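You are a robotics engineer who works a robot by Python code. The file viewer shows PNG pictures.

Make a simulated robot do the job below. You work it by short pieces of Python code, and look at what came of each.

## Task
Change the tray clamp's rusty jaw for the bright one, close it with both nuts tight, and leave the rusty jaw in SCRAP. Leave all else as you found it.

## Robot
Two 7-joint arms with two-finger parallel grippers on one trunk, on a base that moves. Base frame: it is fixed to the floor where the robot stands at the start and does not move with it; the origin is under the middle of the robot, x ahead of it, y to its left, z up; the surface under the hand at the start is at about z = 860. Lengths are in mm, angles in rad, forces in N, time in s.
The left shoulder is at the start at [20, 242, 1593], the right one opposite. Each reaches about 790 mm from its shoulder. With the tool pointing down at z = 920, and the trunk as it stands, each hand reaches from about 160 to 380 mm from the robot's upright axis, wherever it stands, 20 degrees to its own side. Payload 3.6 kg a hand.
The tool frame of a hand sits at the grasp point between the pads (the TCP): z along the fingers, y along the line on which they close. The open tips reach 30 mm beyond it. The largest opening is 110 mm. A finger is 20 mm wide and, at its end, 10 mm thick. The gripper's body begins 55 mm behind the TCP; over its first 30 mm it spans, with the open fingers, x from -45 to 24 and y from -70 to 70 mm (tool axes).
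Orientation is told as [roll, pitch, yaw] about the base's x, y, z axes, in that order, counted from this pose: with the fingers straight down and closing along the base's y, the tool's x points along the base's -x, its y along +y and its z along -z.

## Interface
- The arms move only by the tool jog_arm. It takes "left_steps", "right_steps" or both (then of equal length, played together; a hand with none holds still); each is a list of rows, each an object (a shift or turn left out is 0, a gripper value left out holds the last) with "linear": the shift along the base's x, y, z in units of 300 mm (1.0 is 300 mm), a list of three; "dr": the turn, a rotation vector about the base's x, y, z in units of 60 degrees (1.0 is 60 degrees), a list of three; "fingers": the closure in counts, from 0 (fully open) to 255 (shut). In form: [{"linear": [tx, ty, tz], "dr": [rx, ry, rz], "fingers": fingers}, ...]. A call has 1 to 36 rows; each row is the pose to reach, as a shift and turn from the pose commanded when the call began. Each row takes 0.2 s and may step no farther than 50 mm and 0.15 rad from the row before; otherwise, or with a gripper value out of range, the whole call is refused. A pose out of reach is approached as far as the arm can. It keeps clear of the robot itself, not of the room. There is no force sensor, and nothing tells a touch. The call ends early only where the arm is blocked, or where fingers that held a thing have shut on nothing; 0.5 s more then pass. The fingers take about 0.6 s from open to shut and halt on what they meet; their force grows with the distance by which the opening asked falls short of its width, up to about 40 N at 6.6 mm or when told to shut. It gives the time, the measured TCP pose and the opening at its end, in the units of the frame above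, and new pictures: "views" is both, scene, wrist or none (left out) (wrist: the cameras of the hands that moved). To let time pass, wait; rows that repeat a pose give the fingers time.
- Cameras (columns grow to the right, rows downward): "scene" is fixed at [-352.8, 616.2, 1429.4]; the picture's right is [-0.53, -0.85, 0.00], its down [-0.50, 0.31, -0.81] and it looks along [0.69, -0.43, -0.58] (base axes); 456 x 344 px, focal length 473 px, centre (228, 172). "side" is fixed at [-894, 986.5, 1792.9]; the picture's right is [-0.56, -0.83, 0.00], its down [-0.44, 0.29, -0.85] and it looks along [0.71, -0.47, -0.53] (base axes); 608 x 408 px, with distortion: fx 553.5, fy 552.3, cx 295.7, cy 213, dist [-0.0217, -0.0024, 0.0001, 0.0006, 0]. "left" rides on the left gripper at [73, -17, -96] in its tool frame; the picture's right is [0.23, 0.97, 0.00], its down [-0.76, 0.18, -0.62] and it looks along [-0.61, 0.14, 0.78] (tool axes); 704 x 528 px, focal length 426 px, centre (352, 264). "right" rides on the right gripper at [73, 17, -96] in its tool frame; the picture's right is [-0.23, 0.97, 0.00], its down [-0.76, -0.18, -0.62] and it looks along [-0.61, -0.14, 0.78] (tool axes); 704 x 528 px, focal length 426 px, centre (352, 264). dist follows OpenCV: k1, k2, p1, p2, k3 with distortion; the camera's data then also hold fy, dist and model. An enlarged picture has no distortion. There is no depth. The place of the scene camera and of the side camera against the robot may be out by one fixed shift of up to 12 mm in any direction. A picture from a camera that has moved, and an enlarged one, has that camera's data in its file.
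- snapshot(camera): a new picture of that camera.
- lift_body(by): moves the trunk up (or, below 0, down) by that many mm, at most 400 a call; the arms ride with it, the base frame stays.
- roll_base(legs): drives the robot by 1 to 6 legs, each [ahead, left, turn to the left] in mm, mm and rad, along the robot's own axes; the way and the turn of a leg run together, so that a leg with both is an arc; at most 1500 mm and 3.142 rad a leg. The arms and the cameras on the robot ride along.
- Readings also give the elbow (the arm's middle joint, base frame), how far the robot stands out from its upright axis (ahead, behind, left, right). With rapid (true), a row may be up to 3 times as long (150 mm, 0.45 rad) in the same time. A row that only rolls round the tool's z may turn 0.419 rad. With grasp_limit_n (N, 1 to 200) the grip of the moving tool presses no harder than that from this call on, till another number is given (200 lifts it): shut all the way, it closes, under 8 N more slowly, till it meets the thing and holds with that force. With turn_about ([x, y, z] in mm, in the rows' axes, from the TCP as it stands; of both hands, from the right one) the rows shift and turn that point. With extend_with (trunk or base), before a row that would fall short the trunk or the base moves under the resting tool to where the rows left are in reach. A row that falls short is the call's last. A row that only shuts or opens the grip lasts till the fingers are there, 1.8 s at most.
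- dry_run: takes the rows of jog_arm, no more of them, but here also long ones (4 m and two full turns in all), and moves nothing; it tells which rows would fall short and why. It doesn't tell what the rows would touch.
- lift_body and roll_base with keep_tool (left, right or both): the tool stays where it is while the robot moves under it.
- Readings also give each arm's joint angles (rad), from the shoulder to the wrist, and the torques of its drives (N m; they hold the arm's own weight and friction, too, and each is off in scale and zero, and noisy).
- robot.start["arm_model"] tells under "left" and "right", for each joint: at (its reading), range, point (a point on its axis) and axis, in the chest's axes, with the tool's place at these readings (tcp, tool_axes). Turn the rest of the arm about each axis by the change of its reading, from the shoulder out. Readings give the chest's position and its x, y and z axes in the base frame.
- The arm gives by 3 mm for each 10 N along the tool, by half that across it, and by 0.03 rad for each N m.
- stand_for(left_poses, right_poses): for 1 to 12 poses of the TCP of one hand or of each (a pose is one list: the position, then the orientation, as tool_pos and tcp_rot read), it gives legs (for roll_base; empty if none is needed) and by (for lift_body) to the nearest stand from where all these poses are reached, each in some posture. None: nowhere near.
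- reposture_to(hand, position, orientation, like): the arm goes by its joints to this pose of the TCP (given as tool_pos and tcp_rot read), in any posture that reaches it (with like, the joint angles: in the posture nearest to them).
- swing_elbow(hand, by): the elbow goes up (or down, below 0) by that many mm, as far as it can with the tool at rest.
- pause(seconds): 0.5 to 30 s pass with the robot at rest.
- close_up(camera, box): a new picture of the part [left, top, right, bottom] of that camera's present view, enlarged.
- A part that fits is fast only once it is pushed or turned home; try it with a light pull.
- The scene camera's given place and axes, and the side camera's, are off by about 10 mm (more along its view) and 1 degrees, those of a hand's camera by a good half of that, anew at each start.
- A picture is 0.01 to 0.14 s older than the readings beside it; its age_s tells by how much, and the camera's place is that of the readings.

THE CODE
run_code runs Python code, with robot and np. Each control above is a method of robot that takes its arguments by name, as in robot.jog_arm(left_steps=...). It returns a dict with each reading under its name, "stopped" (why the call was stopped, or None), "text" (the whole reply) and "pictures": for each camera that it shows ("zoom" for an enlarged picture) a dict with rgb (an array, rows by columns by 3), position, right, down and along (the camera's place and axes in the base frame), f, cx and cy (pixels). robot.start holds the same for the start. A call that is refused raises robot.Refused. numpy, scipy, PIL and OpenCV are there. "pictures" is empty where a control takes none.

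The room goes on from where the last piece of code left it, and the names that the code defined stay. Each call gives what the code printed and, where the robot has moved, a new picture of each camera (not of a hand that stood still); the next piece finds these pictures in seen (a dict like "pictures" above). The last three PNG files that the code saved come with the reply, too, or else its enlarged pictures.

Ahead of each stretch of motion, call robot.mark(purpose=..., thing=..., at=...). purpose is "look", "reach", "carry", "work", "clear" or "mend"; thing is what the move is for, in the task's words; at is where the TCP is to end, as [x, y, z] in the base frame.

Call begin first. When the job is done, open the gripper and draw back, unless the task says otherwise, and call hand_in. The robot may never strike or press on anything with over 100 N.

Request:
begin()

```text
The code runs in /workdir/runs/start0.
time: 0.0
left_tool_pos: [343.9, 52.6, 1077.3]
left_tcp_rot: [0.001, 0.0, -0.001]
left_finger_gap: 109.9
left_joint angles: [0.168, -0.086, -0.534, 1.4, 0.639, -1.934, 1.168]
left_joint torques: [9.62, -4.58, -0.5, 5.53, -0.21, -0.1, 0.05]
left_elbow: [96.7, 200.0, 1292.2]
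right_tool_pos: [354.1, -208.2, 1057.7]
right_tcp_rot: [-0.002, -0.001, 0.0]
right_finger_gap: 110.0
right_joint angles: [0.613, 0.627, -1.33, 1.487, 1.211, -1.395, 1.318]
right_joint torques: [11.75, 2.59, 5.19, 3.27, 0.0, 0.02, 0.02]
right_elbow: [182.1, -403.4, 1376.8]
trunk travel left (down, up): [-706.0, 57.0]
robot x, y, heading: [3.7, 1.5, 0.001]
stands out: [409.0, 323.0, 299.0, 475.0]
chest position: [1.6, -0.1, 1592.2]
chest axes: [[1.0, 0.0, -0.0013], [0.0, 1.0, 0.0001], [0.0013, -0.0001, 1.0]]
at 0 s; pictures: scene, right, left, side
```

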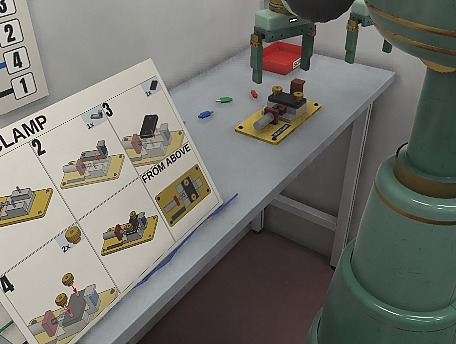

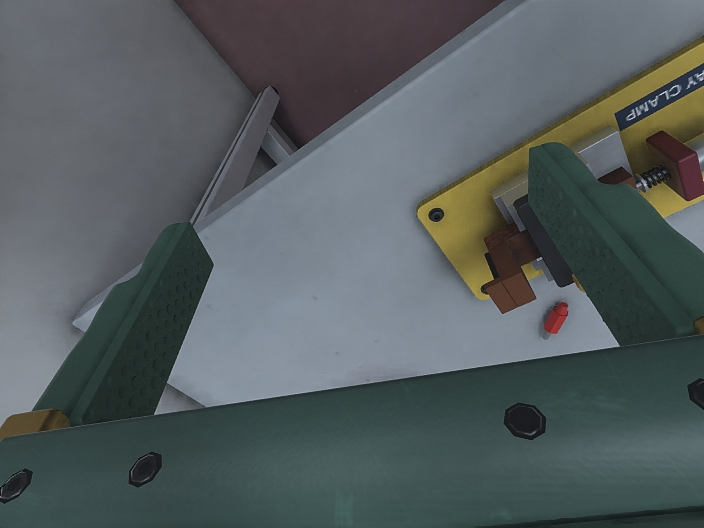

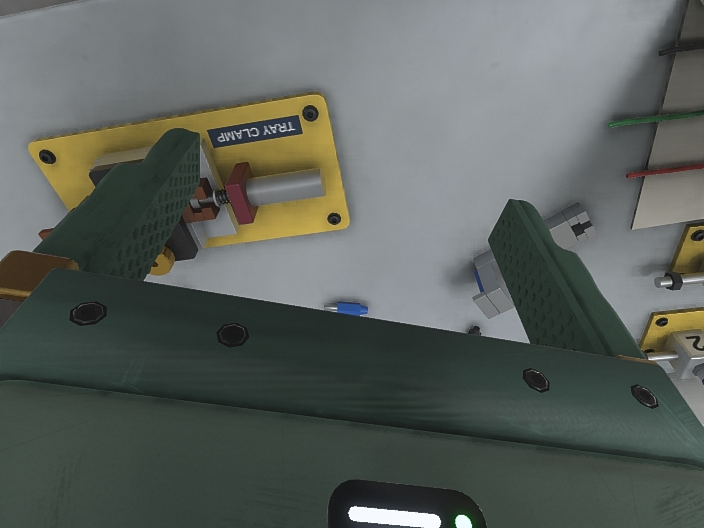

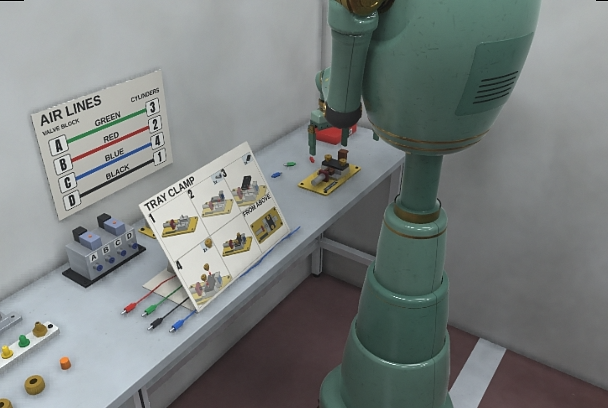

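```python
from PIL import Image
import os
def save(p,name,scale=1):
    im=Image.fromarray(np.asarray(p['rgb']).astype(np.uint8))
    if scale!=1: im=im.resize((int(im.width*scale),int(im.height*scale)),Image.LANCZOS)
    im.save(name)
def zoom(cam,box,name,scale=1):
    r=robot.close_up(camera=cam,box=box)
    p=r['pictures']['zoom']; save(p,name,scale); return p
print(robot.start.keys())
print(robot.start['arm_model'])
a=zoom('scene',[0,50,230,344],'a.png')
print(a['rgb'].shape, {k:v for k,v in a.items() if k!='rgb'})
b=zoom('scene',[225,70,330,150],'b.png')
c=zoom('side',[130,135,300,315],'c.png')
```

```text
dict_keys(['stopped', 'text', 'time', 'left_tool_pos', 'left_tcp_rot', 'left_finger_gap', 'left_joint angles', 'left_joint torques', 'left_elbow', 'right_tool_pos', 'right_tcp_rot', 'right_finger_gap', 'right_joint angles', 'right_joint torques', 'right_elbow', 'trunk travel left (down, up)', 'robot x, y, heading', 'stands out', 'chest position', 'chest axes', 'pictures', 'arm_model'])
{'left': {'at': [0.16773, -0.085, -0.53372, 1.40028, 0.63966, -1.93382, 1.16728], 'range': [[-1.15192, 2.96706], [-0.40143, 2.56563], [-2.56563, 2.56563], [0.03491, 2.51327], [-2.86234, 2.86234], [-2.86234, 2.86234], [-3.00197, 3.00197]], 'point': [[19.5, 173.9, 0.2], [19.5, 241.9, 0.2], [35.1, 233.9, -91.7], [96.0, 200.6, -300.8], [175.7, 153.3, -328.4], [343.7, 52.6, -325.1], [343.7, 52.6, -380.1]], 'axis': [[0.0, -1.0, 0.0001], [0.9859, 0.0, 0.1672], [-0.1666, 0.085, 0.9824], [-0.5139, -0.8578, -0.0129], [-0.8576, 0.514, -0.0171], [-0.797, -0.34, 0.4992], [-0.0012, 0.0, 1.0]], 'slides': [False, False, False, False, False, False, False], 'tcp': [343.9, 52.6, -515.1], 'tool_axes': [[-1.0, -0.0001, -0.0012], [-0.0001, 1.0, 0.0], [0.0012, 0.0, -1.0]]}, 'right': {'at': [0.61313, 0.62622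, -1.32959, 1.48772, 1.21143, -1.39382, 1.31703], 'range': [[-1.15192, 2.96706], [-0.40143, 2.56563], [-2.56563, 2.56563], [0.03491, 2.51327], [-2.86234, 2.86234], [-2.86234, 2.86234], [-3.00197, 3.00197]], 'point': [[19.5, -173.5, 0.3], [19.5, -241.5, 0.3], [63.2, -296.4, -61.7], [180.3, -401.5, -216.0], [244.2, -352.6, -269.6], [353.8, -208.6, -344.4], [353.9, -208.6, -399.4]], 'axis': [[0.0, -1.0, 0.0001], [-0.8177, -0.0001, -0.5756], [0.4664, -0.5862, -0.6625], [0.7134, -0.1935, 0.6735], [0.5598, 0.7354, -0.3817], [0.8389, -0.2175, -0.4989], [0.0014, -0.0005, -1.0]], 'slides': [False, False, False, False, False, False, False], 'tcp': [354.1, -208.7, -534.4], 'tool_axes': [[-1.0, -0.0003, -0.0014], [-0.0003, 1.0, -0.0005], [0.0014, -0.0005, -1.0]]}}
(344, 456, 3) {'position': array([-352.8,  616.2, 1429.4]), 'right': array([-0.5307, -0.8476,  0.    ]), 'down': array([-0.4953,  0.3101, -0.8115]), 'along': array([ 0.6878, -0.4306, -0.5844]), 'f': 552.9, 'cx': 266.8, 'cy': 142.7, 'age_s': 0.053}
at 0 s; pictures: a.png, b.png, c.png
```

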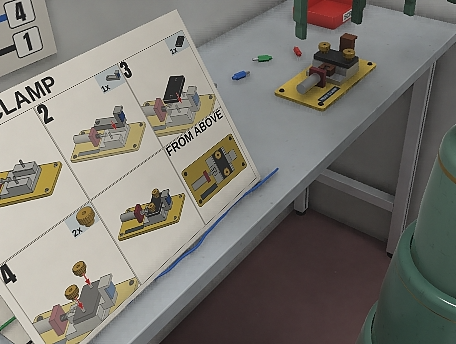

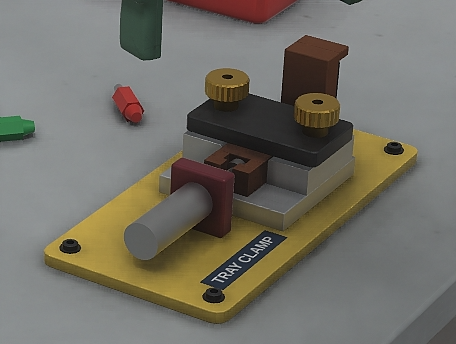

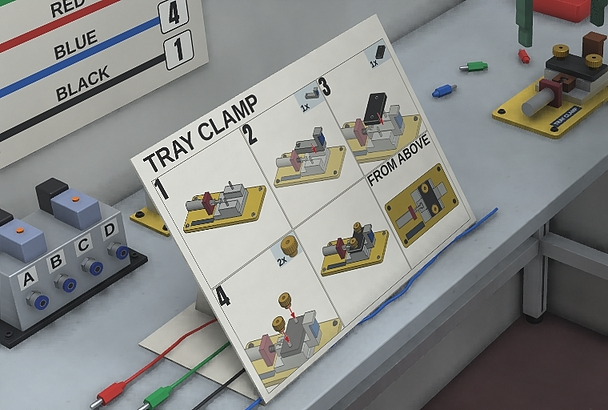

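```python
def multi(cam,boxes,name,scale=1.5,cols=2):
    ims=[]
    for bx in boxes:
        r=robot.close_up(camera=cam,box=bx); ims.append(r['pictures']['zoom']['rgb'])
    H=max(i.shape[0] for i in ims);W=max(i.shape[1] for i in ims)
    rows=(len(ims)+cols-1)//cols
    out=np.zeros((H*rows,W*cols,3),np.uint8)
    for k,i in enumerate(ims): out[(k//cols)*H:(k//cols)*H+i.shape[0],(k%cols)*W:(k%cols)*W+i.shape[1]]=i
    save({'rgb':out},name,scale)
multi('scene',[[0,170,76,227],[52,135,128,192],[115,108,191,165],[146,165,222,222+5]],'a.png',1.7)
multi('scene',[[20,265,120,340],[92,205,168,262],[60,95,136,152],[110,60,186,117]],'b.png',1.7)
multi('scene',[[250,78,326,135],[250,30,326,87],[185,80,261,137],[232,88,308,145]],'c.png',1.7)
```

```text
at 0 s; pictures: a.png, b.png, c.png
```

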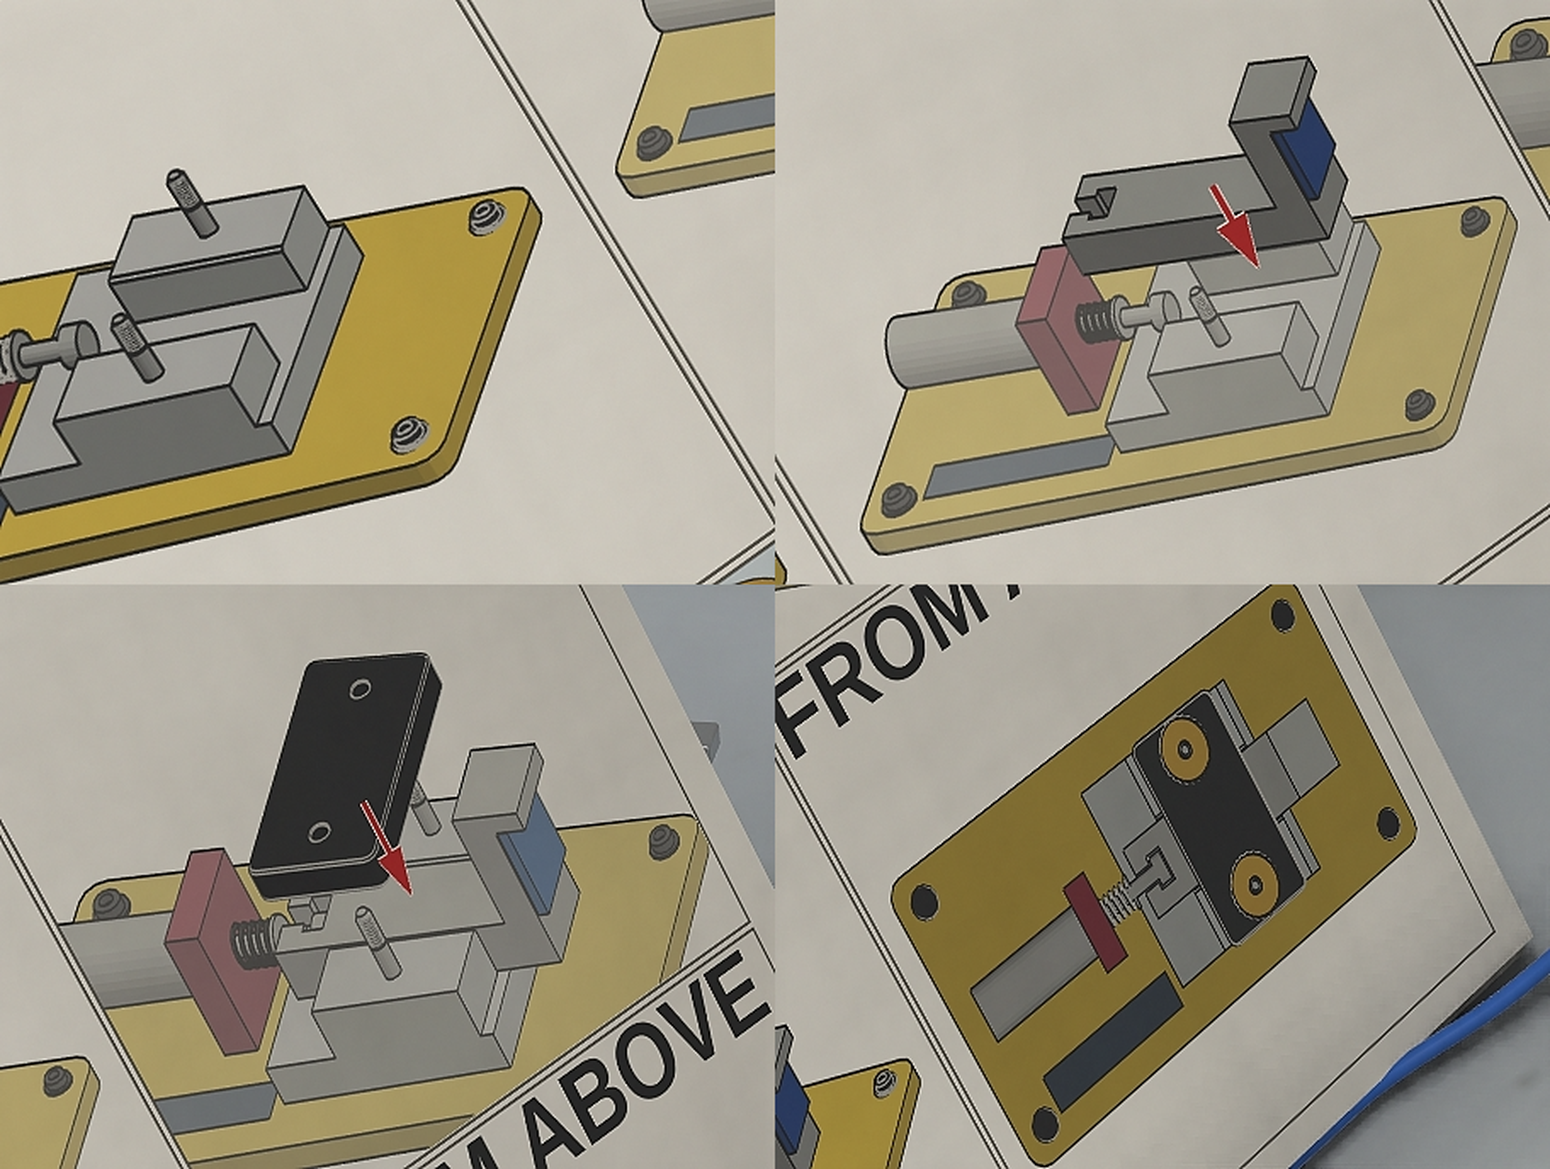

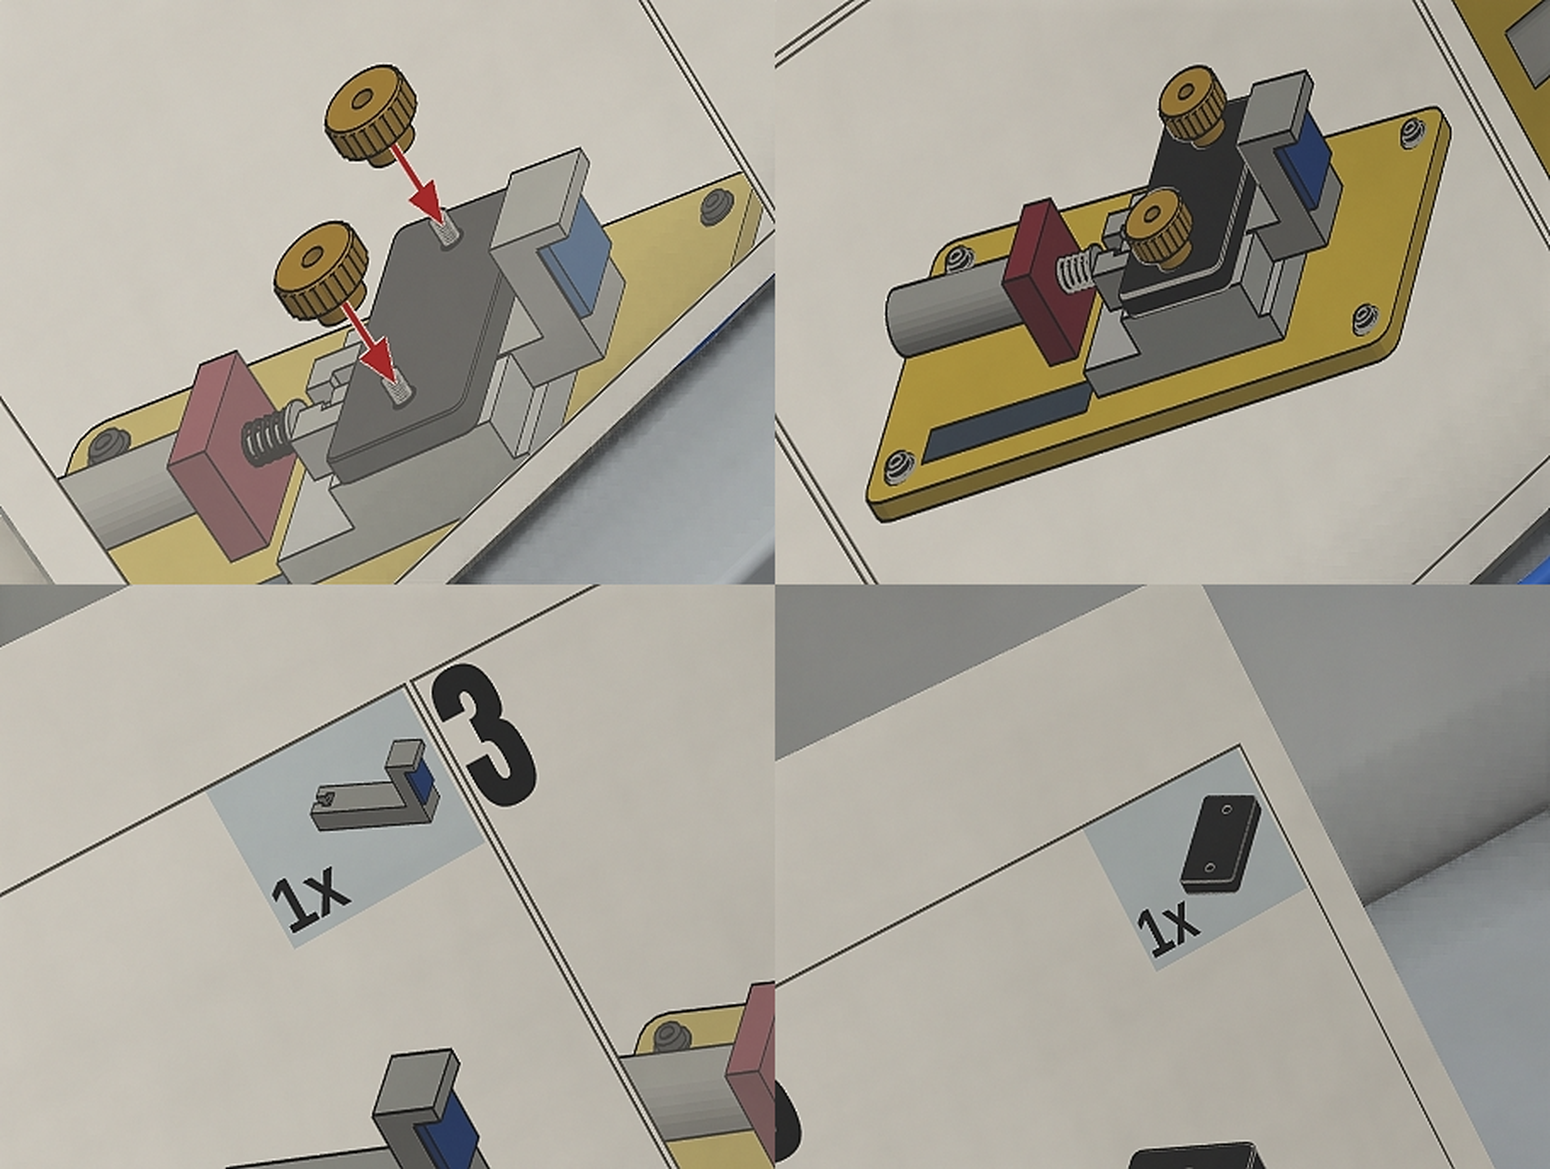

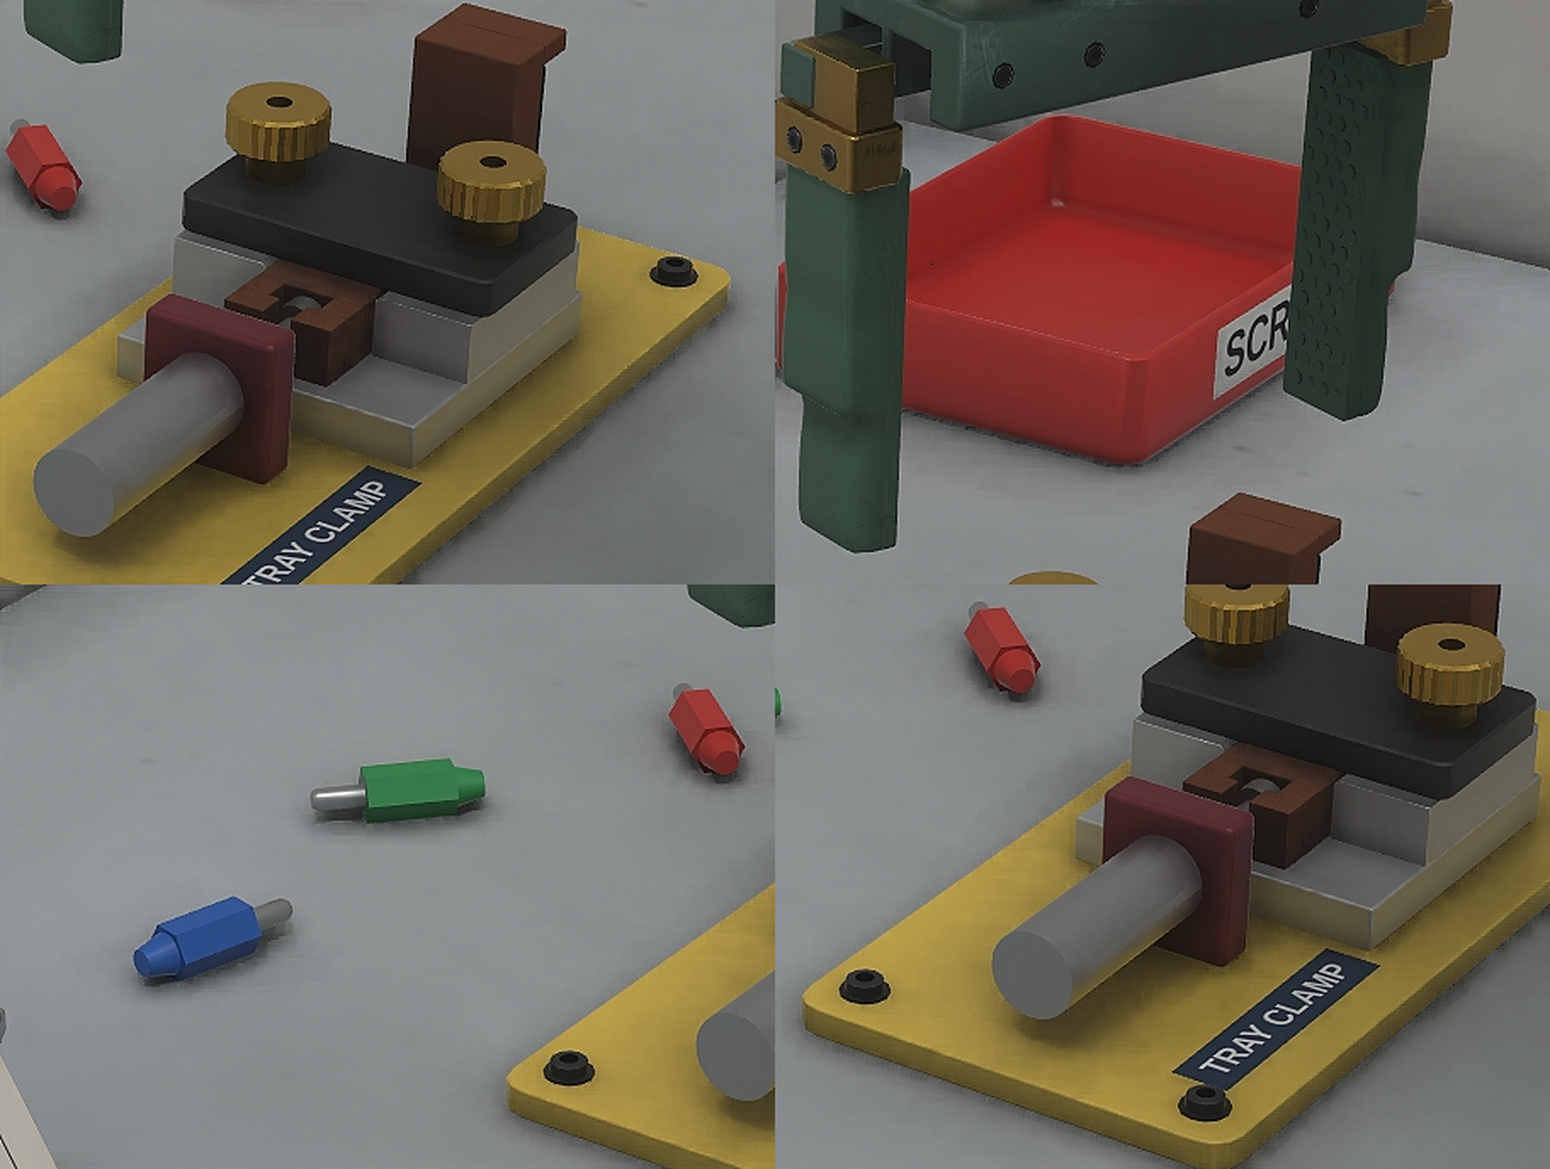

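```python
S=robot.start['pictures']
for k,p in S.items(): print(k,{a:b for a,b in p.items() if a!='rgb'})
L1=zoom('left',[10,60,370,330],'a.png',2)
L2=zoom('left',[440,180,680,360],'b.png',2)
R1=zoom('right',[404,100,704,325],'c.png',2)
for p in (L1,L2,R1): print({a:b for a,b in p.items() if a!='rgb'})
```

```text
scene {'position': array([-352.8,  616.2, 1429.4]), 'right': array([-0.5307, -0.8476,  0.    ]), 'down': array([-0.4953,  0.3101, -0.8115]), 'along': array([ 0.6878, -0.4306, -0.5844]), 'f': 472.6, 'cx': 228.0, 'cy': 172.0, 'age_s': 0.053}
right {'position': array([ 282.1, -191.5, 1154.2]), 'right': array([ 2.268e-01,  9.740e-01, -3.000e-04]), 'down': array([ 0.7611, -0.1769,  0.6241]), 'along': array([ 0.6078, -0.1418, -0.7813]), 'f': 426.5, 'cx': 352.0, 'cy': 264.0, 'age_s': 0.033}
left {'position': array([ 270.8,   36.1, 1173. ]), 'right': array([-2.269e-01,  9.739e-01,  9.000e-04]), 'down': array([0.7609, 0.1768, 0.6244]), 'along': array([ 0.6079,  0.1424, -0.7811]), 'f': 426.5, 'cx': 352.0, 'cy': 264.0, 'age_s': 0.047}
side {'position': array([-894. ,  986.5, 1792.9]), 'right': array([-0.5554, -0.8316,  0.    ]), 'down': array([-0.4379,  0.2924, -0.8502]), 'along': array([ 0.707 , -0.4722, -0.5265]), 'f': 553.5, 'cx': 295.7, 'cy': 213.0, 'fy': 552.3, 'dist': array([-0.0217, -0.0024,  0.0001,  0.0006,  0.    ]), 'model': 'radial', 'age_s': 0.079}
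{'position': array([ 270.8,   36.1, 1173. ]), 'right': array([-2.269e-01,  9.739e-01,  9.000e-04]), 'down': array([0.7609, 0.1768, 0.6244]), 'along': array([ 0.6079,  0.1424, -0.7811]), 'f': 834.0, 'cx': 668.8, 'cy': 398.9, 'age_s': 0.047}
{'position': array([ 270.8,   36.1, 1173. ]), 'right': array([-2.269e-01,  9.739e-01,  9.000e-04]), 'down': array([0.7609, 0.1768, 0.6244]), 'along': array([ 0.6079,  0.1424, -0.7811]), 'f': 1250.9, 'cx': -258.1, 'cy': 246.4, 'age_s': 0.047}
{'position': array([ 282.1, -191.5, 1154.2]), 'right': array([ 2.268e-01,  9.740e-01, -3.000e-04]), 'down': array([ 0.7611, -0.1769,  0.6241]), 'along': array([ 0.6078, -0.1418, -0.7813]), 'f': 1000.7, 'cx': -122.0, 'cy': 384.9, 'age_s': 0.033}
at 0 s; pictures: a.png, b.png, c.png
```

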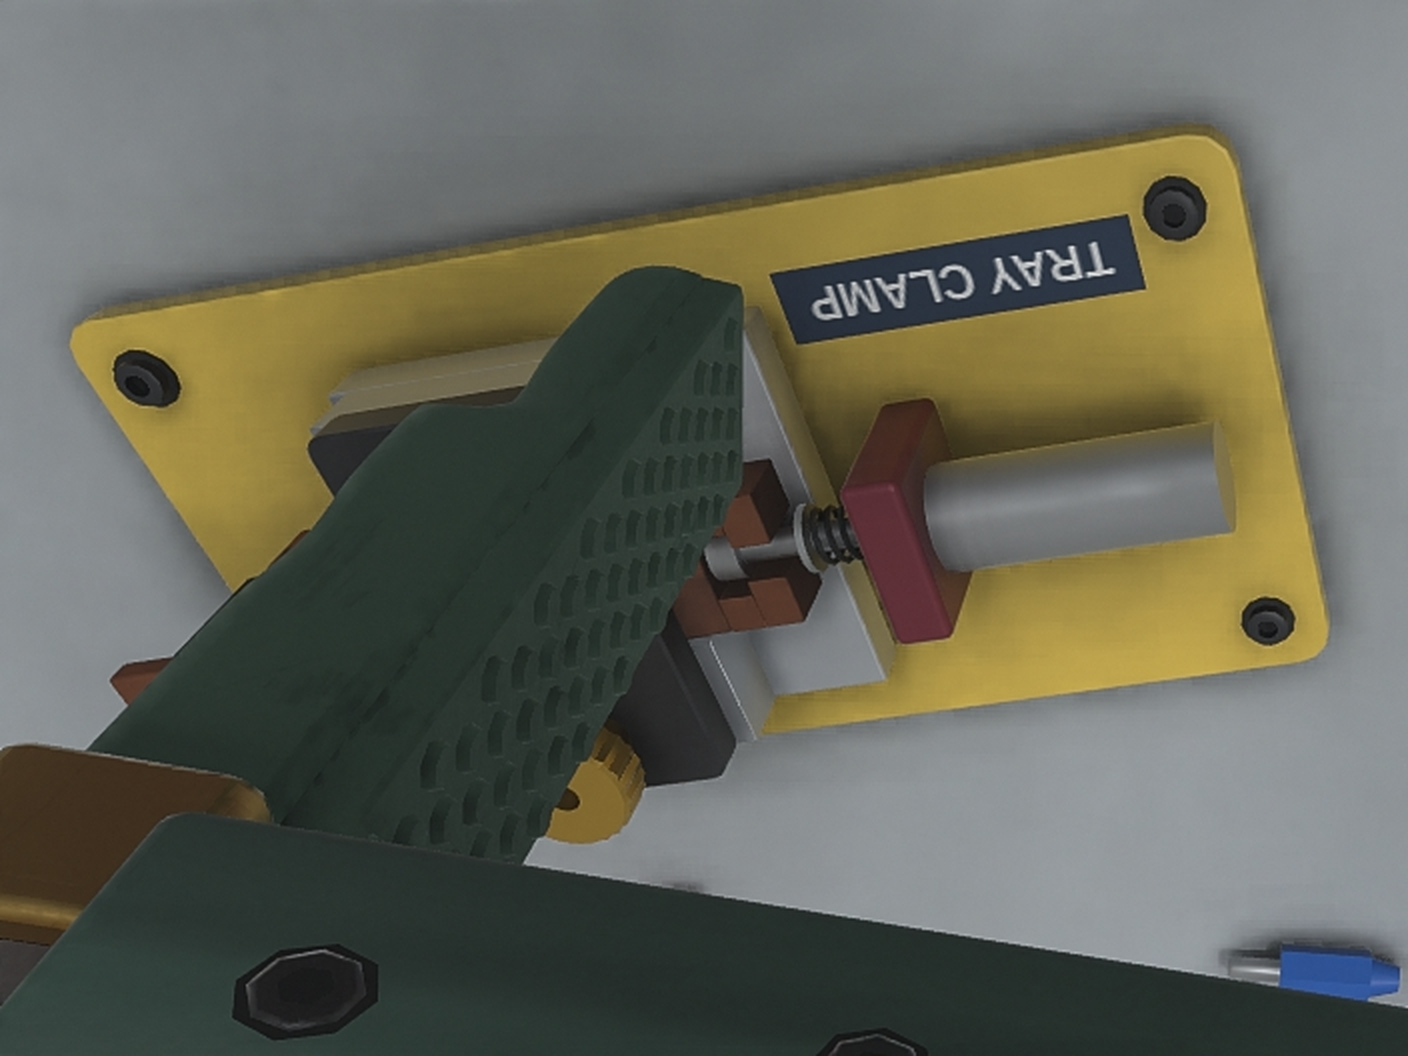

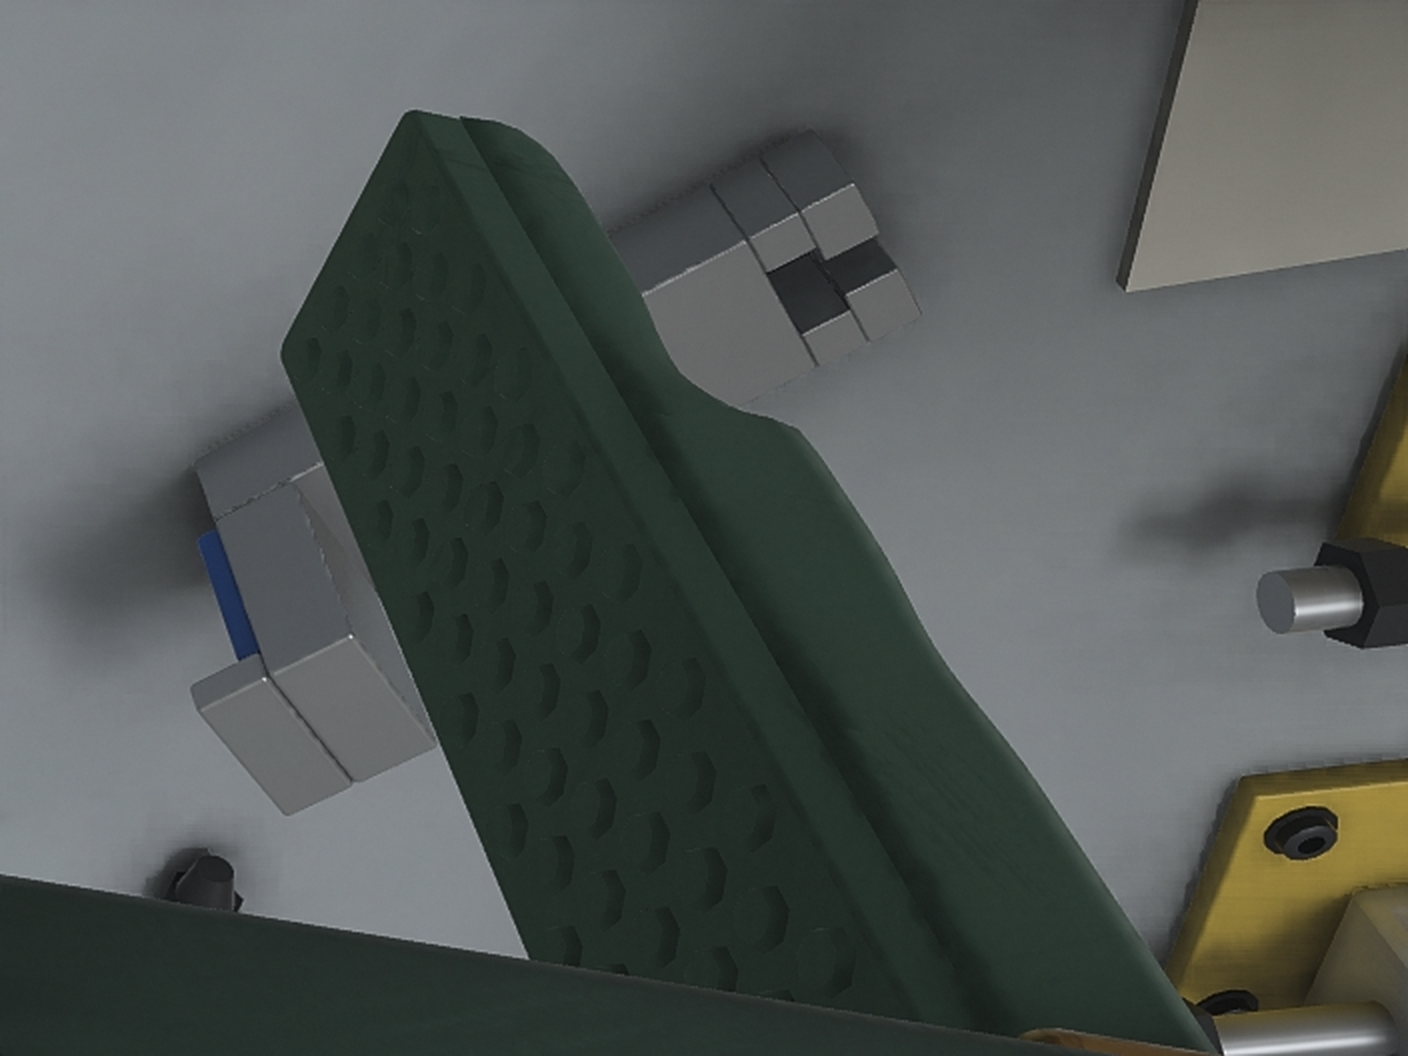

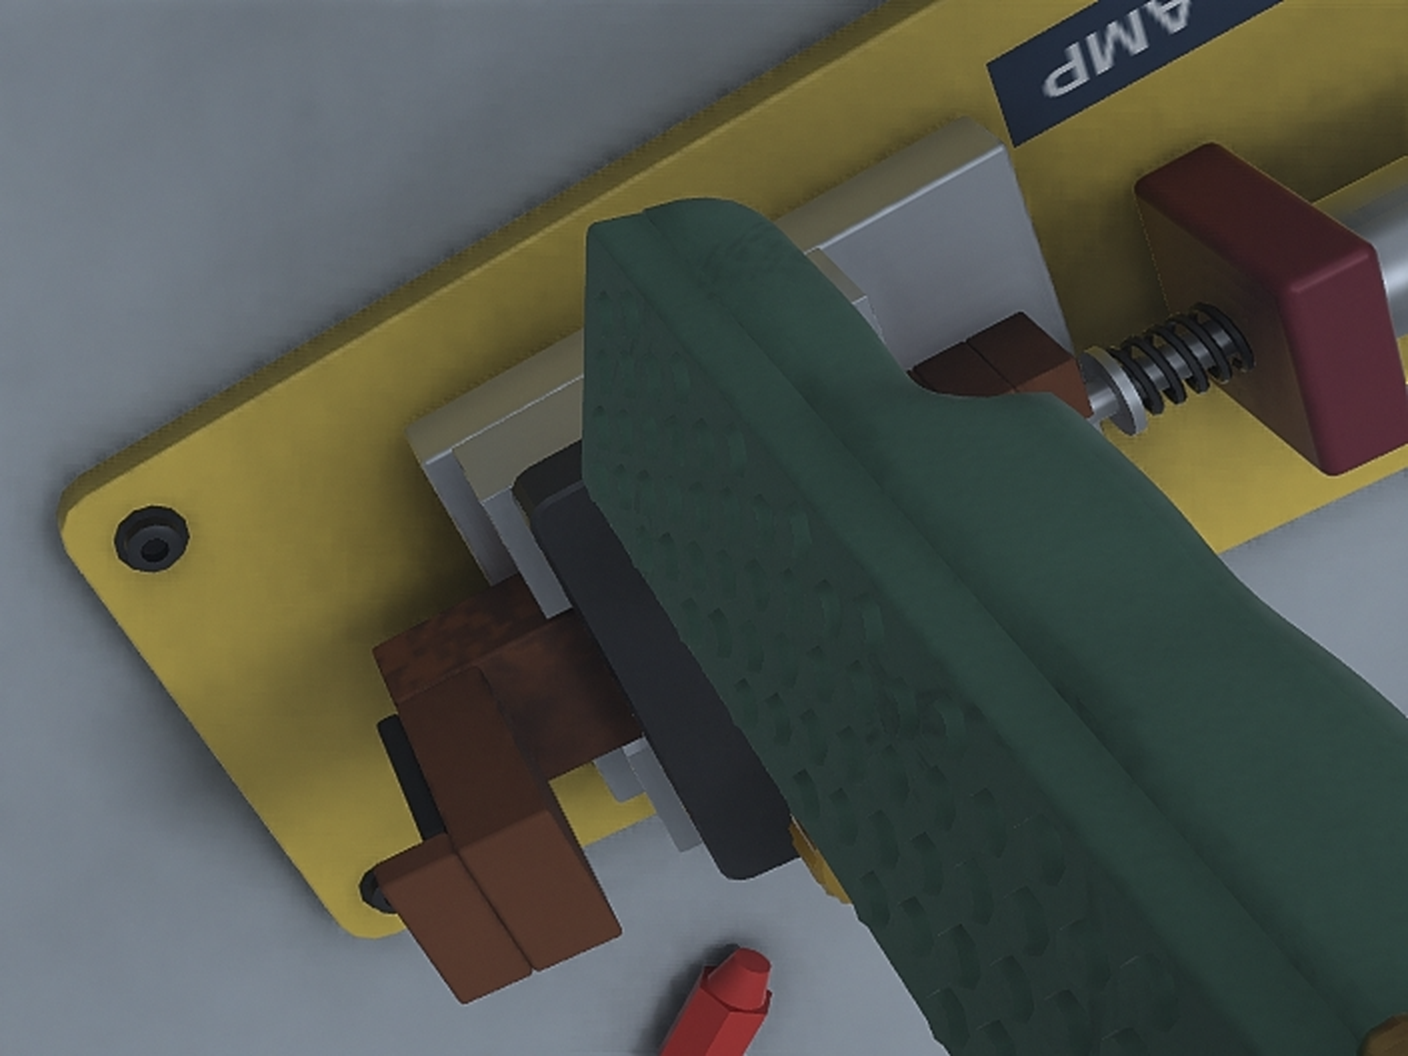

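```python
import cv2
from scipy.spatial.transform import Rotation as Rot
from scipy.optimize import least_squares
np.set_printoptions(precision=2,suppress=True,linewidth=160)
def ray(p,u,v,s=1):
    u=u/s;v=v/s
    d=np.array(p['along'])+np.array(p['right'])*(u-p['cx'])/p['f']+np.array(p['down'])*(v-p['cy'])/p.get('fy',p['f'])
    return np.array(p['position'],float),d/np.linalg.norm(d)
def onz(p,u,v,z,s=1):
    o,d=ray(p,u,v,s); return o+d*(z-o[2])/d[2]
def tri(*rs):
    A=np.zeros((3,3));b=np.zeros(3)
    for o,d in rs:
        M=np.eye(3)-np.outer(d,d);A+=M;b+=M@o
    x=np.linalg.solve(A,b)
    return x,[round(float(np.linalg.norm(np.cross(x-o,d))),2) for o,d in rs]
def proj(p,X,s=1):
    d=np.array(X,float)-p['position']; z=d@p['along']
    return np.stack([(p['cx']+p['f']*(d@p['right'])/z)*s,(p['cy']+p.get('fy',p['f'])*(d@p['down'])/z)*s],-1)
SC1=zoom('scene',[228,72,328,147],'a.png',3)
SD1=zoom('side',[280,120,392,195],'b.png',2.3)
SC2=zoom('scene',[150,0,400,188],'c.png',3)
print(tri(ray(L1,137,387,2),ray(R1,154,549,2)))
for n,(u,v) in dict(S1=(1175,213),S2=(1268,627),S3=(137,387)).items(): print(n,onz(L1,u,v,870,2))
```

```text
(array([ 471.78, -166.85,  861.08]), [5.38, 5.38])
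S1 [380.85  31.7  870.  ]
S2 [464.22  66.1  870.  ]
S3 [ 459.89 -158.92  870.  ]
at 0 s; pictures: a.png, b.png, c.png
```

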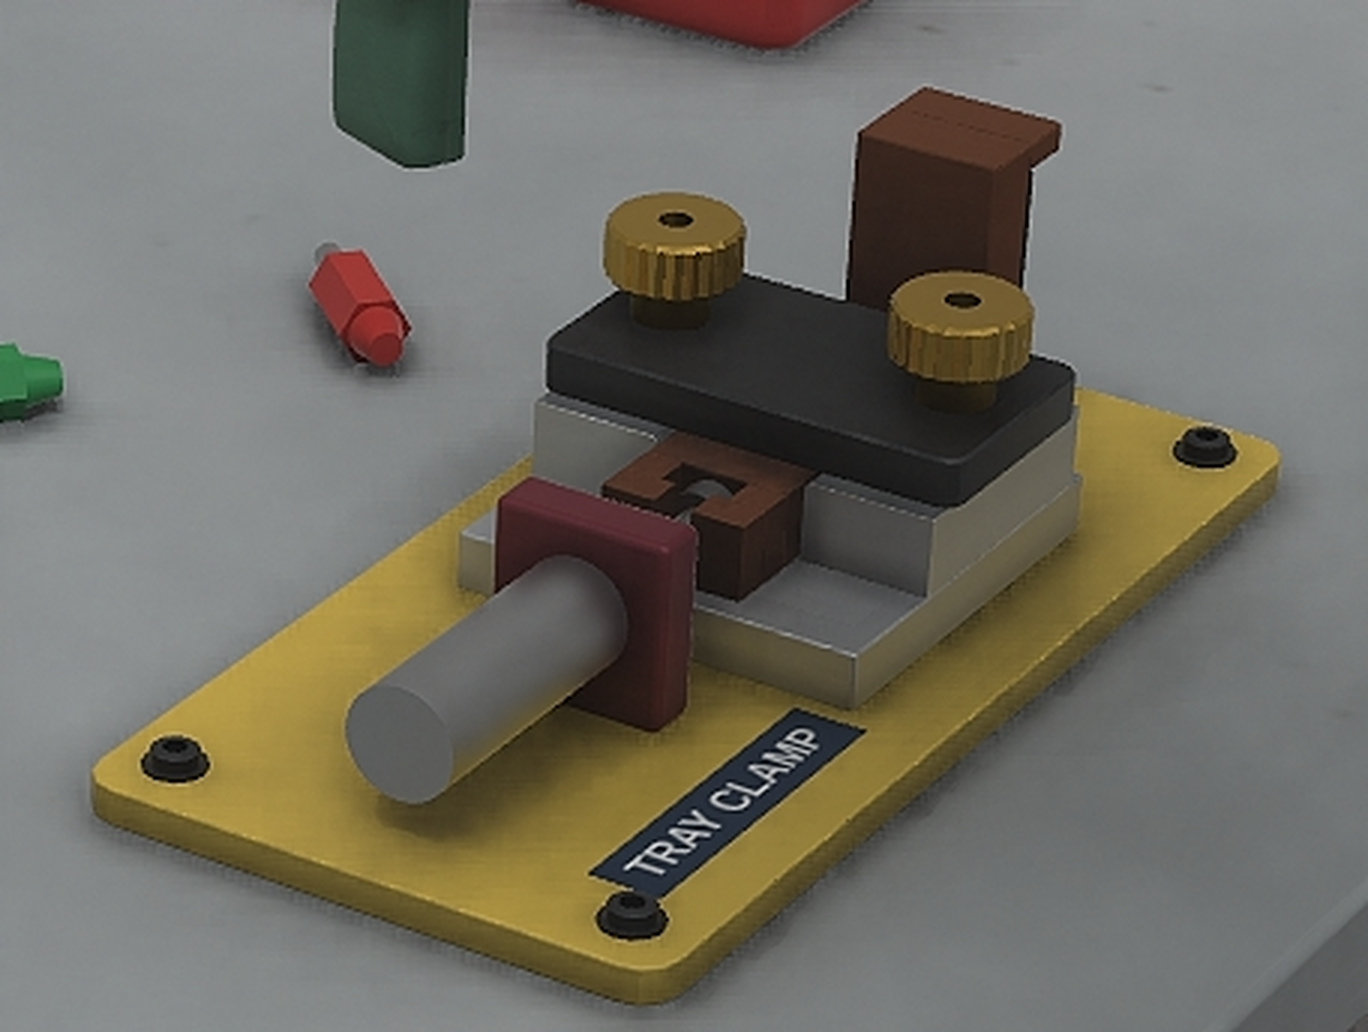

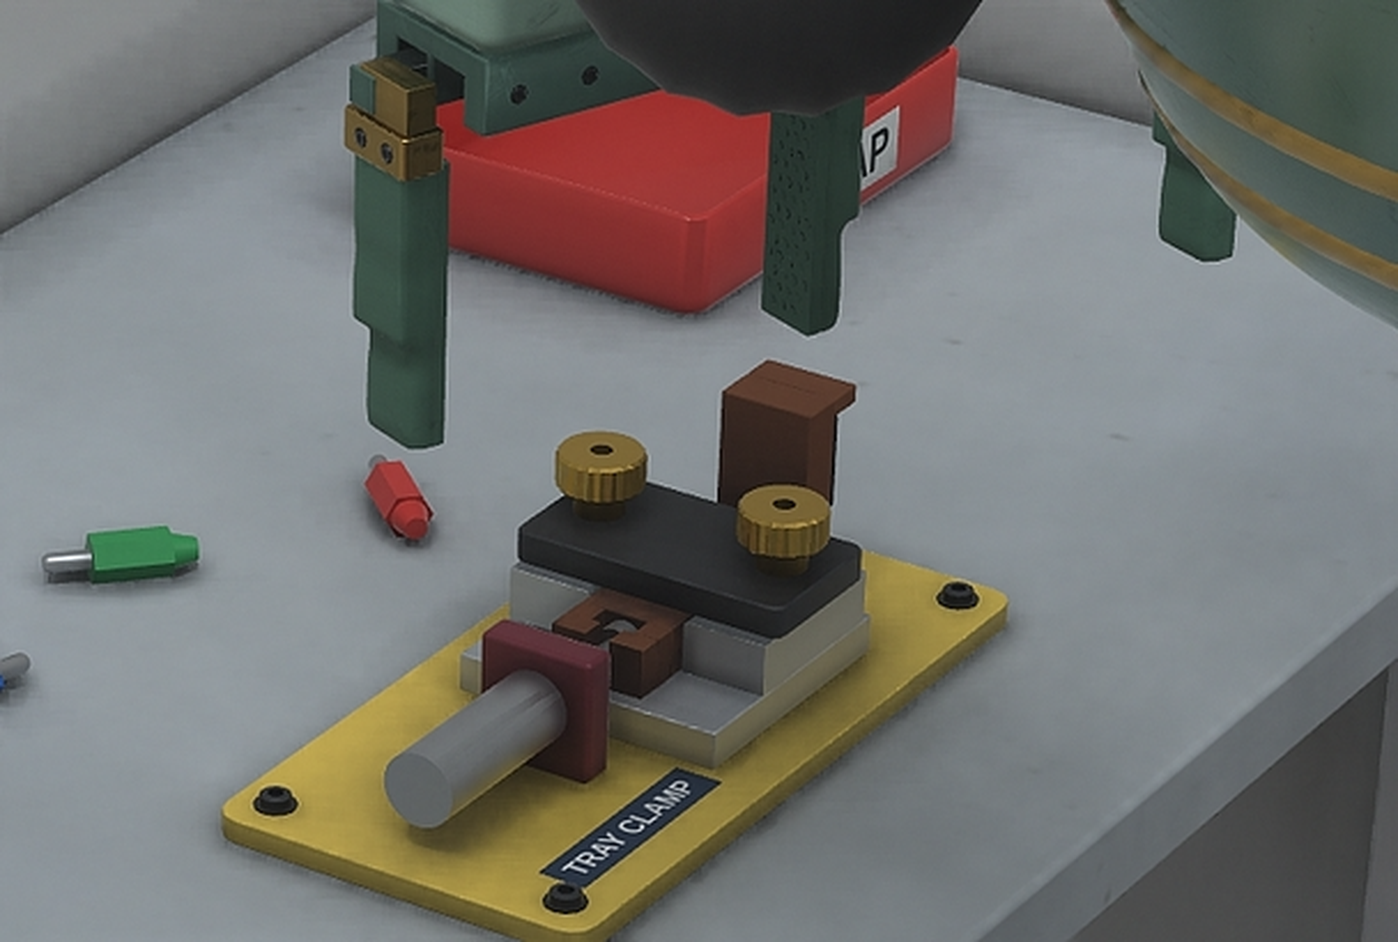

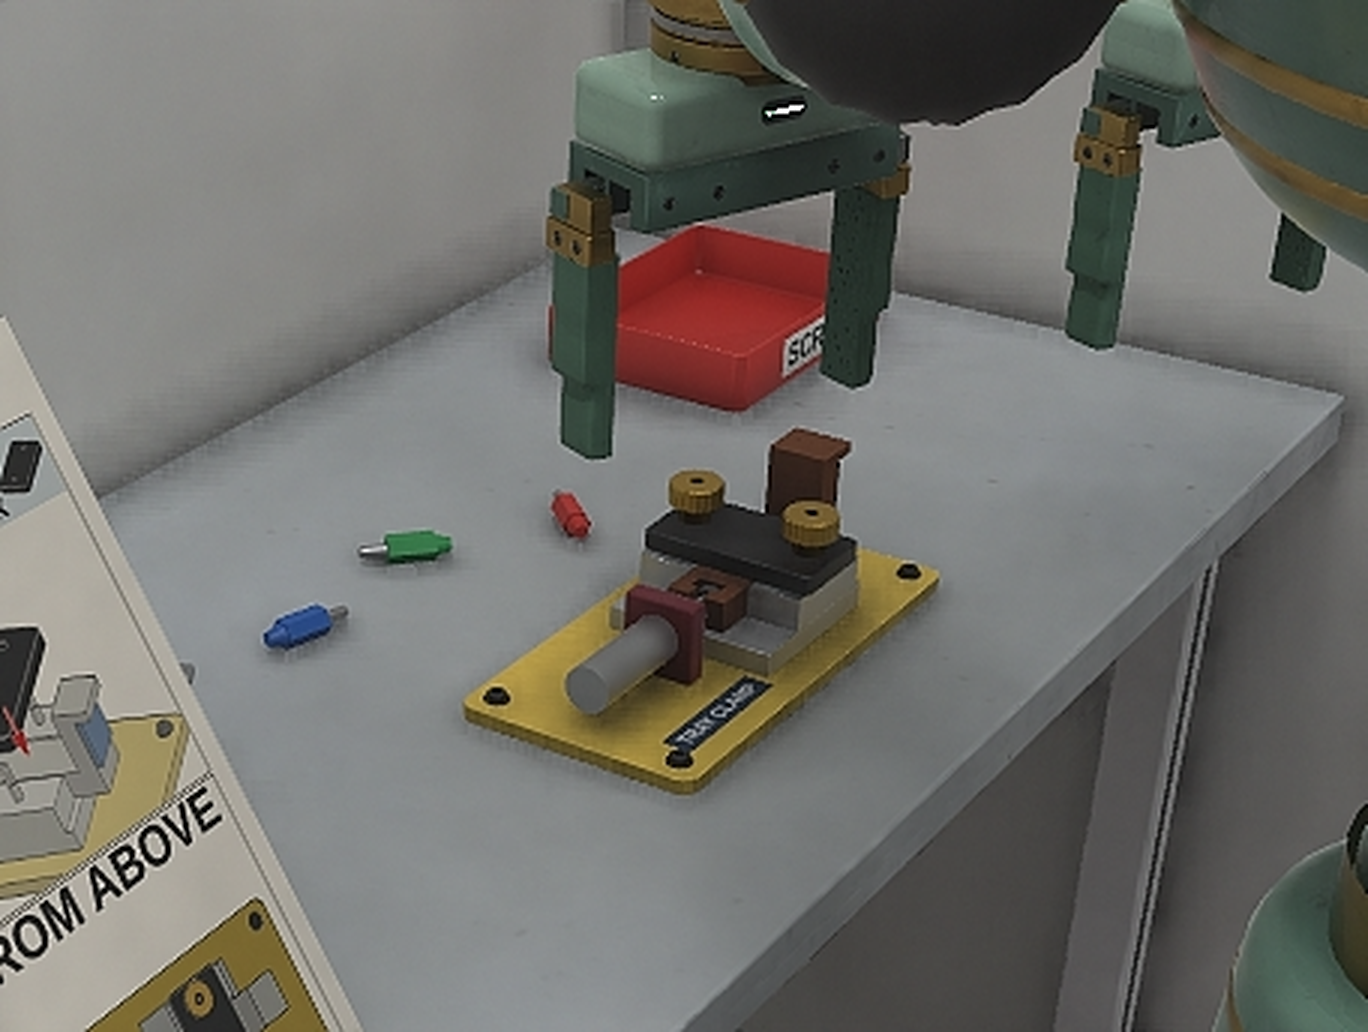

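```python
def multi2(items,name,scale=1,cols=2):
    ps=[robot.close_up(camera=c,box=b)['pictures']['zoom'] for c,b in items]
    ims=[p['rgb'] for p in ps]
    H=max(i.shape[0] for i in ims);W=max(i.shape[1] for i in ims)
    rows=(len(ims)+cols-1)//cols
    out=np.zeros((H*rows,W*cols,3),np.uint8)
    for k,i in enumerate(ims):
        out[(k//cols)*H:(k//cols)*H+i.shape[0],(k%cols)*W:(k%cols)*W+i.shape[1]]=i
        ps[k]=dict(ps[k]); ps[k]['cx']+=(k%cols)*W; ps[k]['cy']+=(k//cols)*H
    for p in ps: p['rgb']=out
    save({'rgb':out},name,scale); return ps
FT=multi2([('left',[120,110,240,200]),('left',[460,180,580,270]),('right',[130,205,250,295]),('right',[490,125,610,215])],'a.png')
FS=multi2([('scene',[238,45,314,102]),('scene',[330,20,406,77])],'b.png',2.5,cols=1)
```

```text
at 0 s; pictures: a.png, b.png
```

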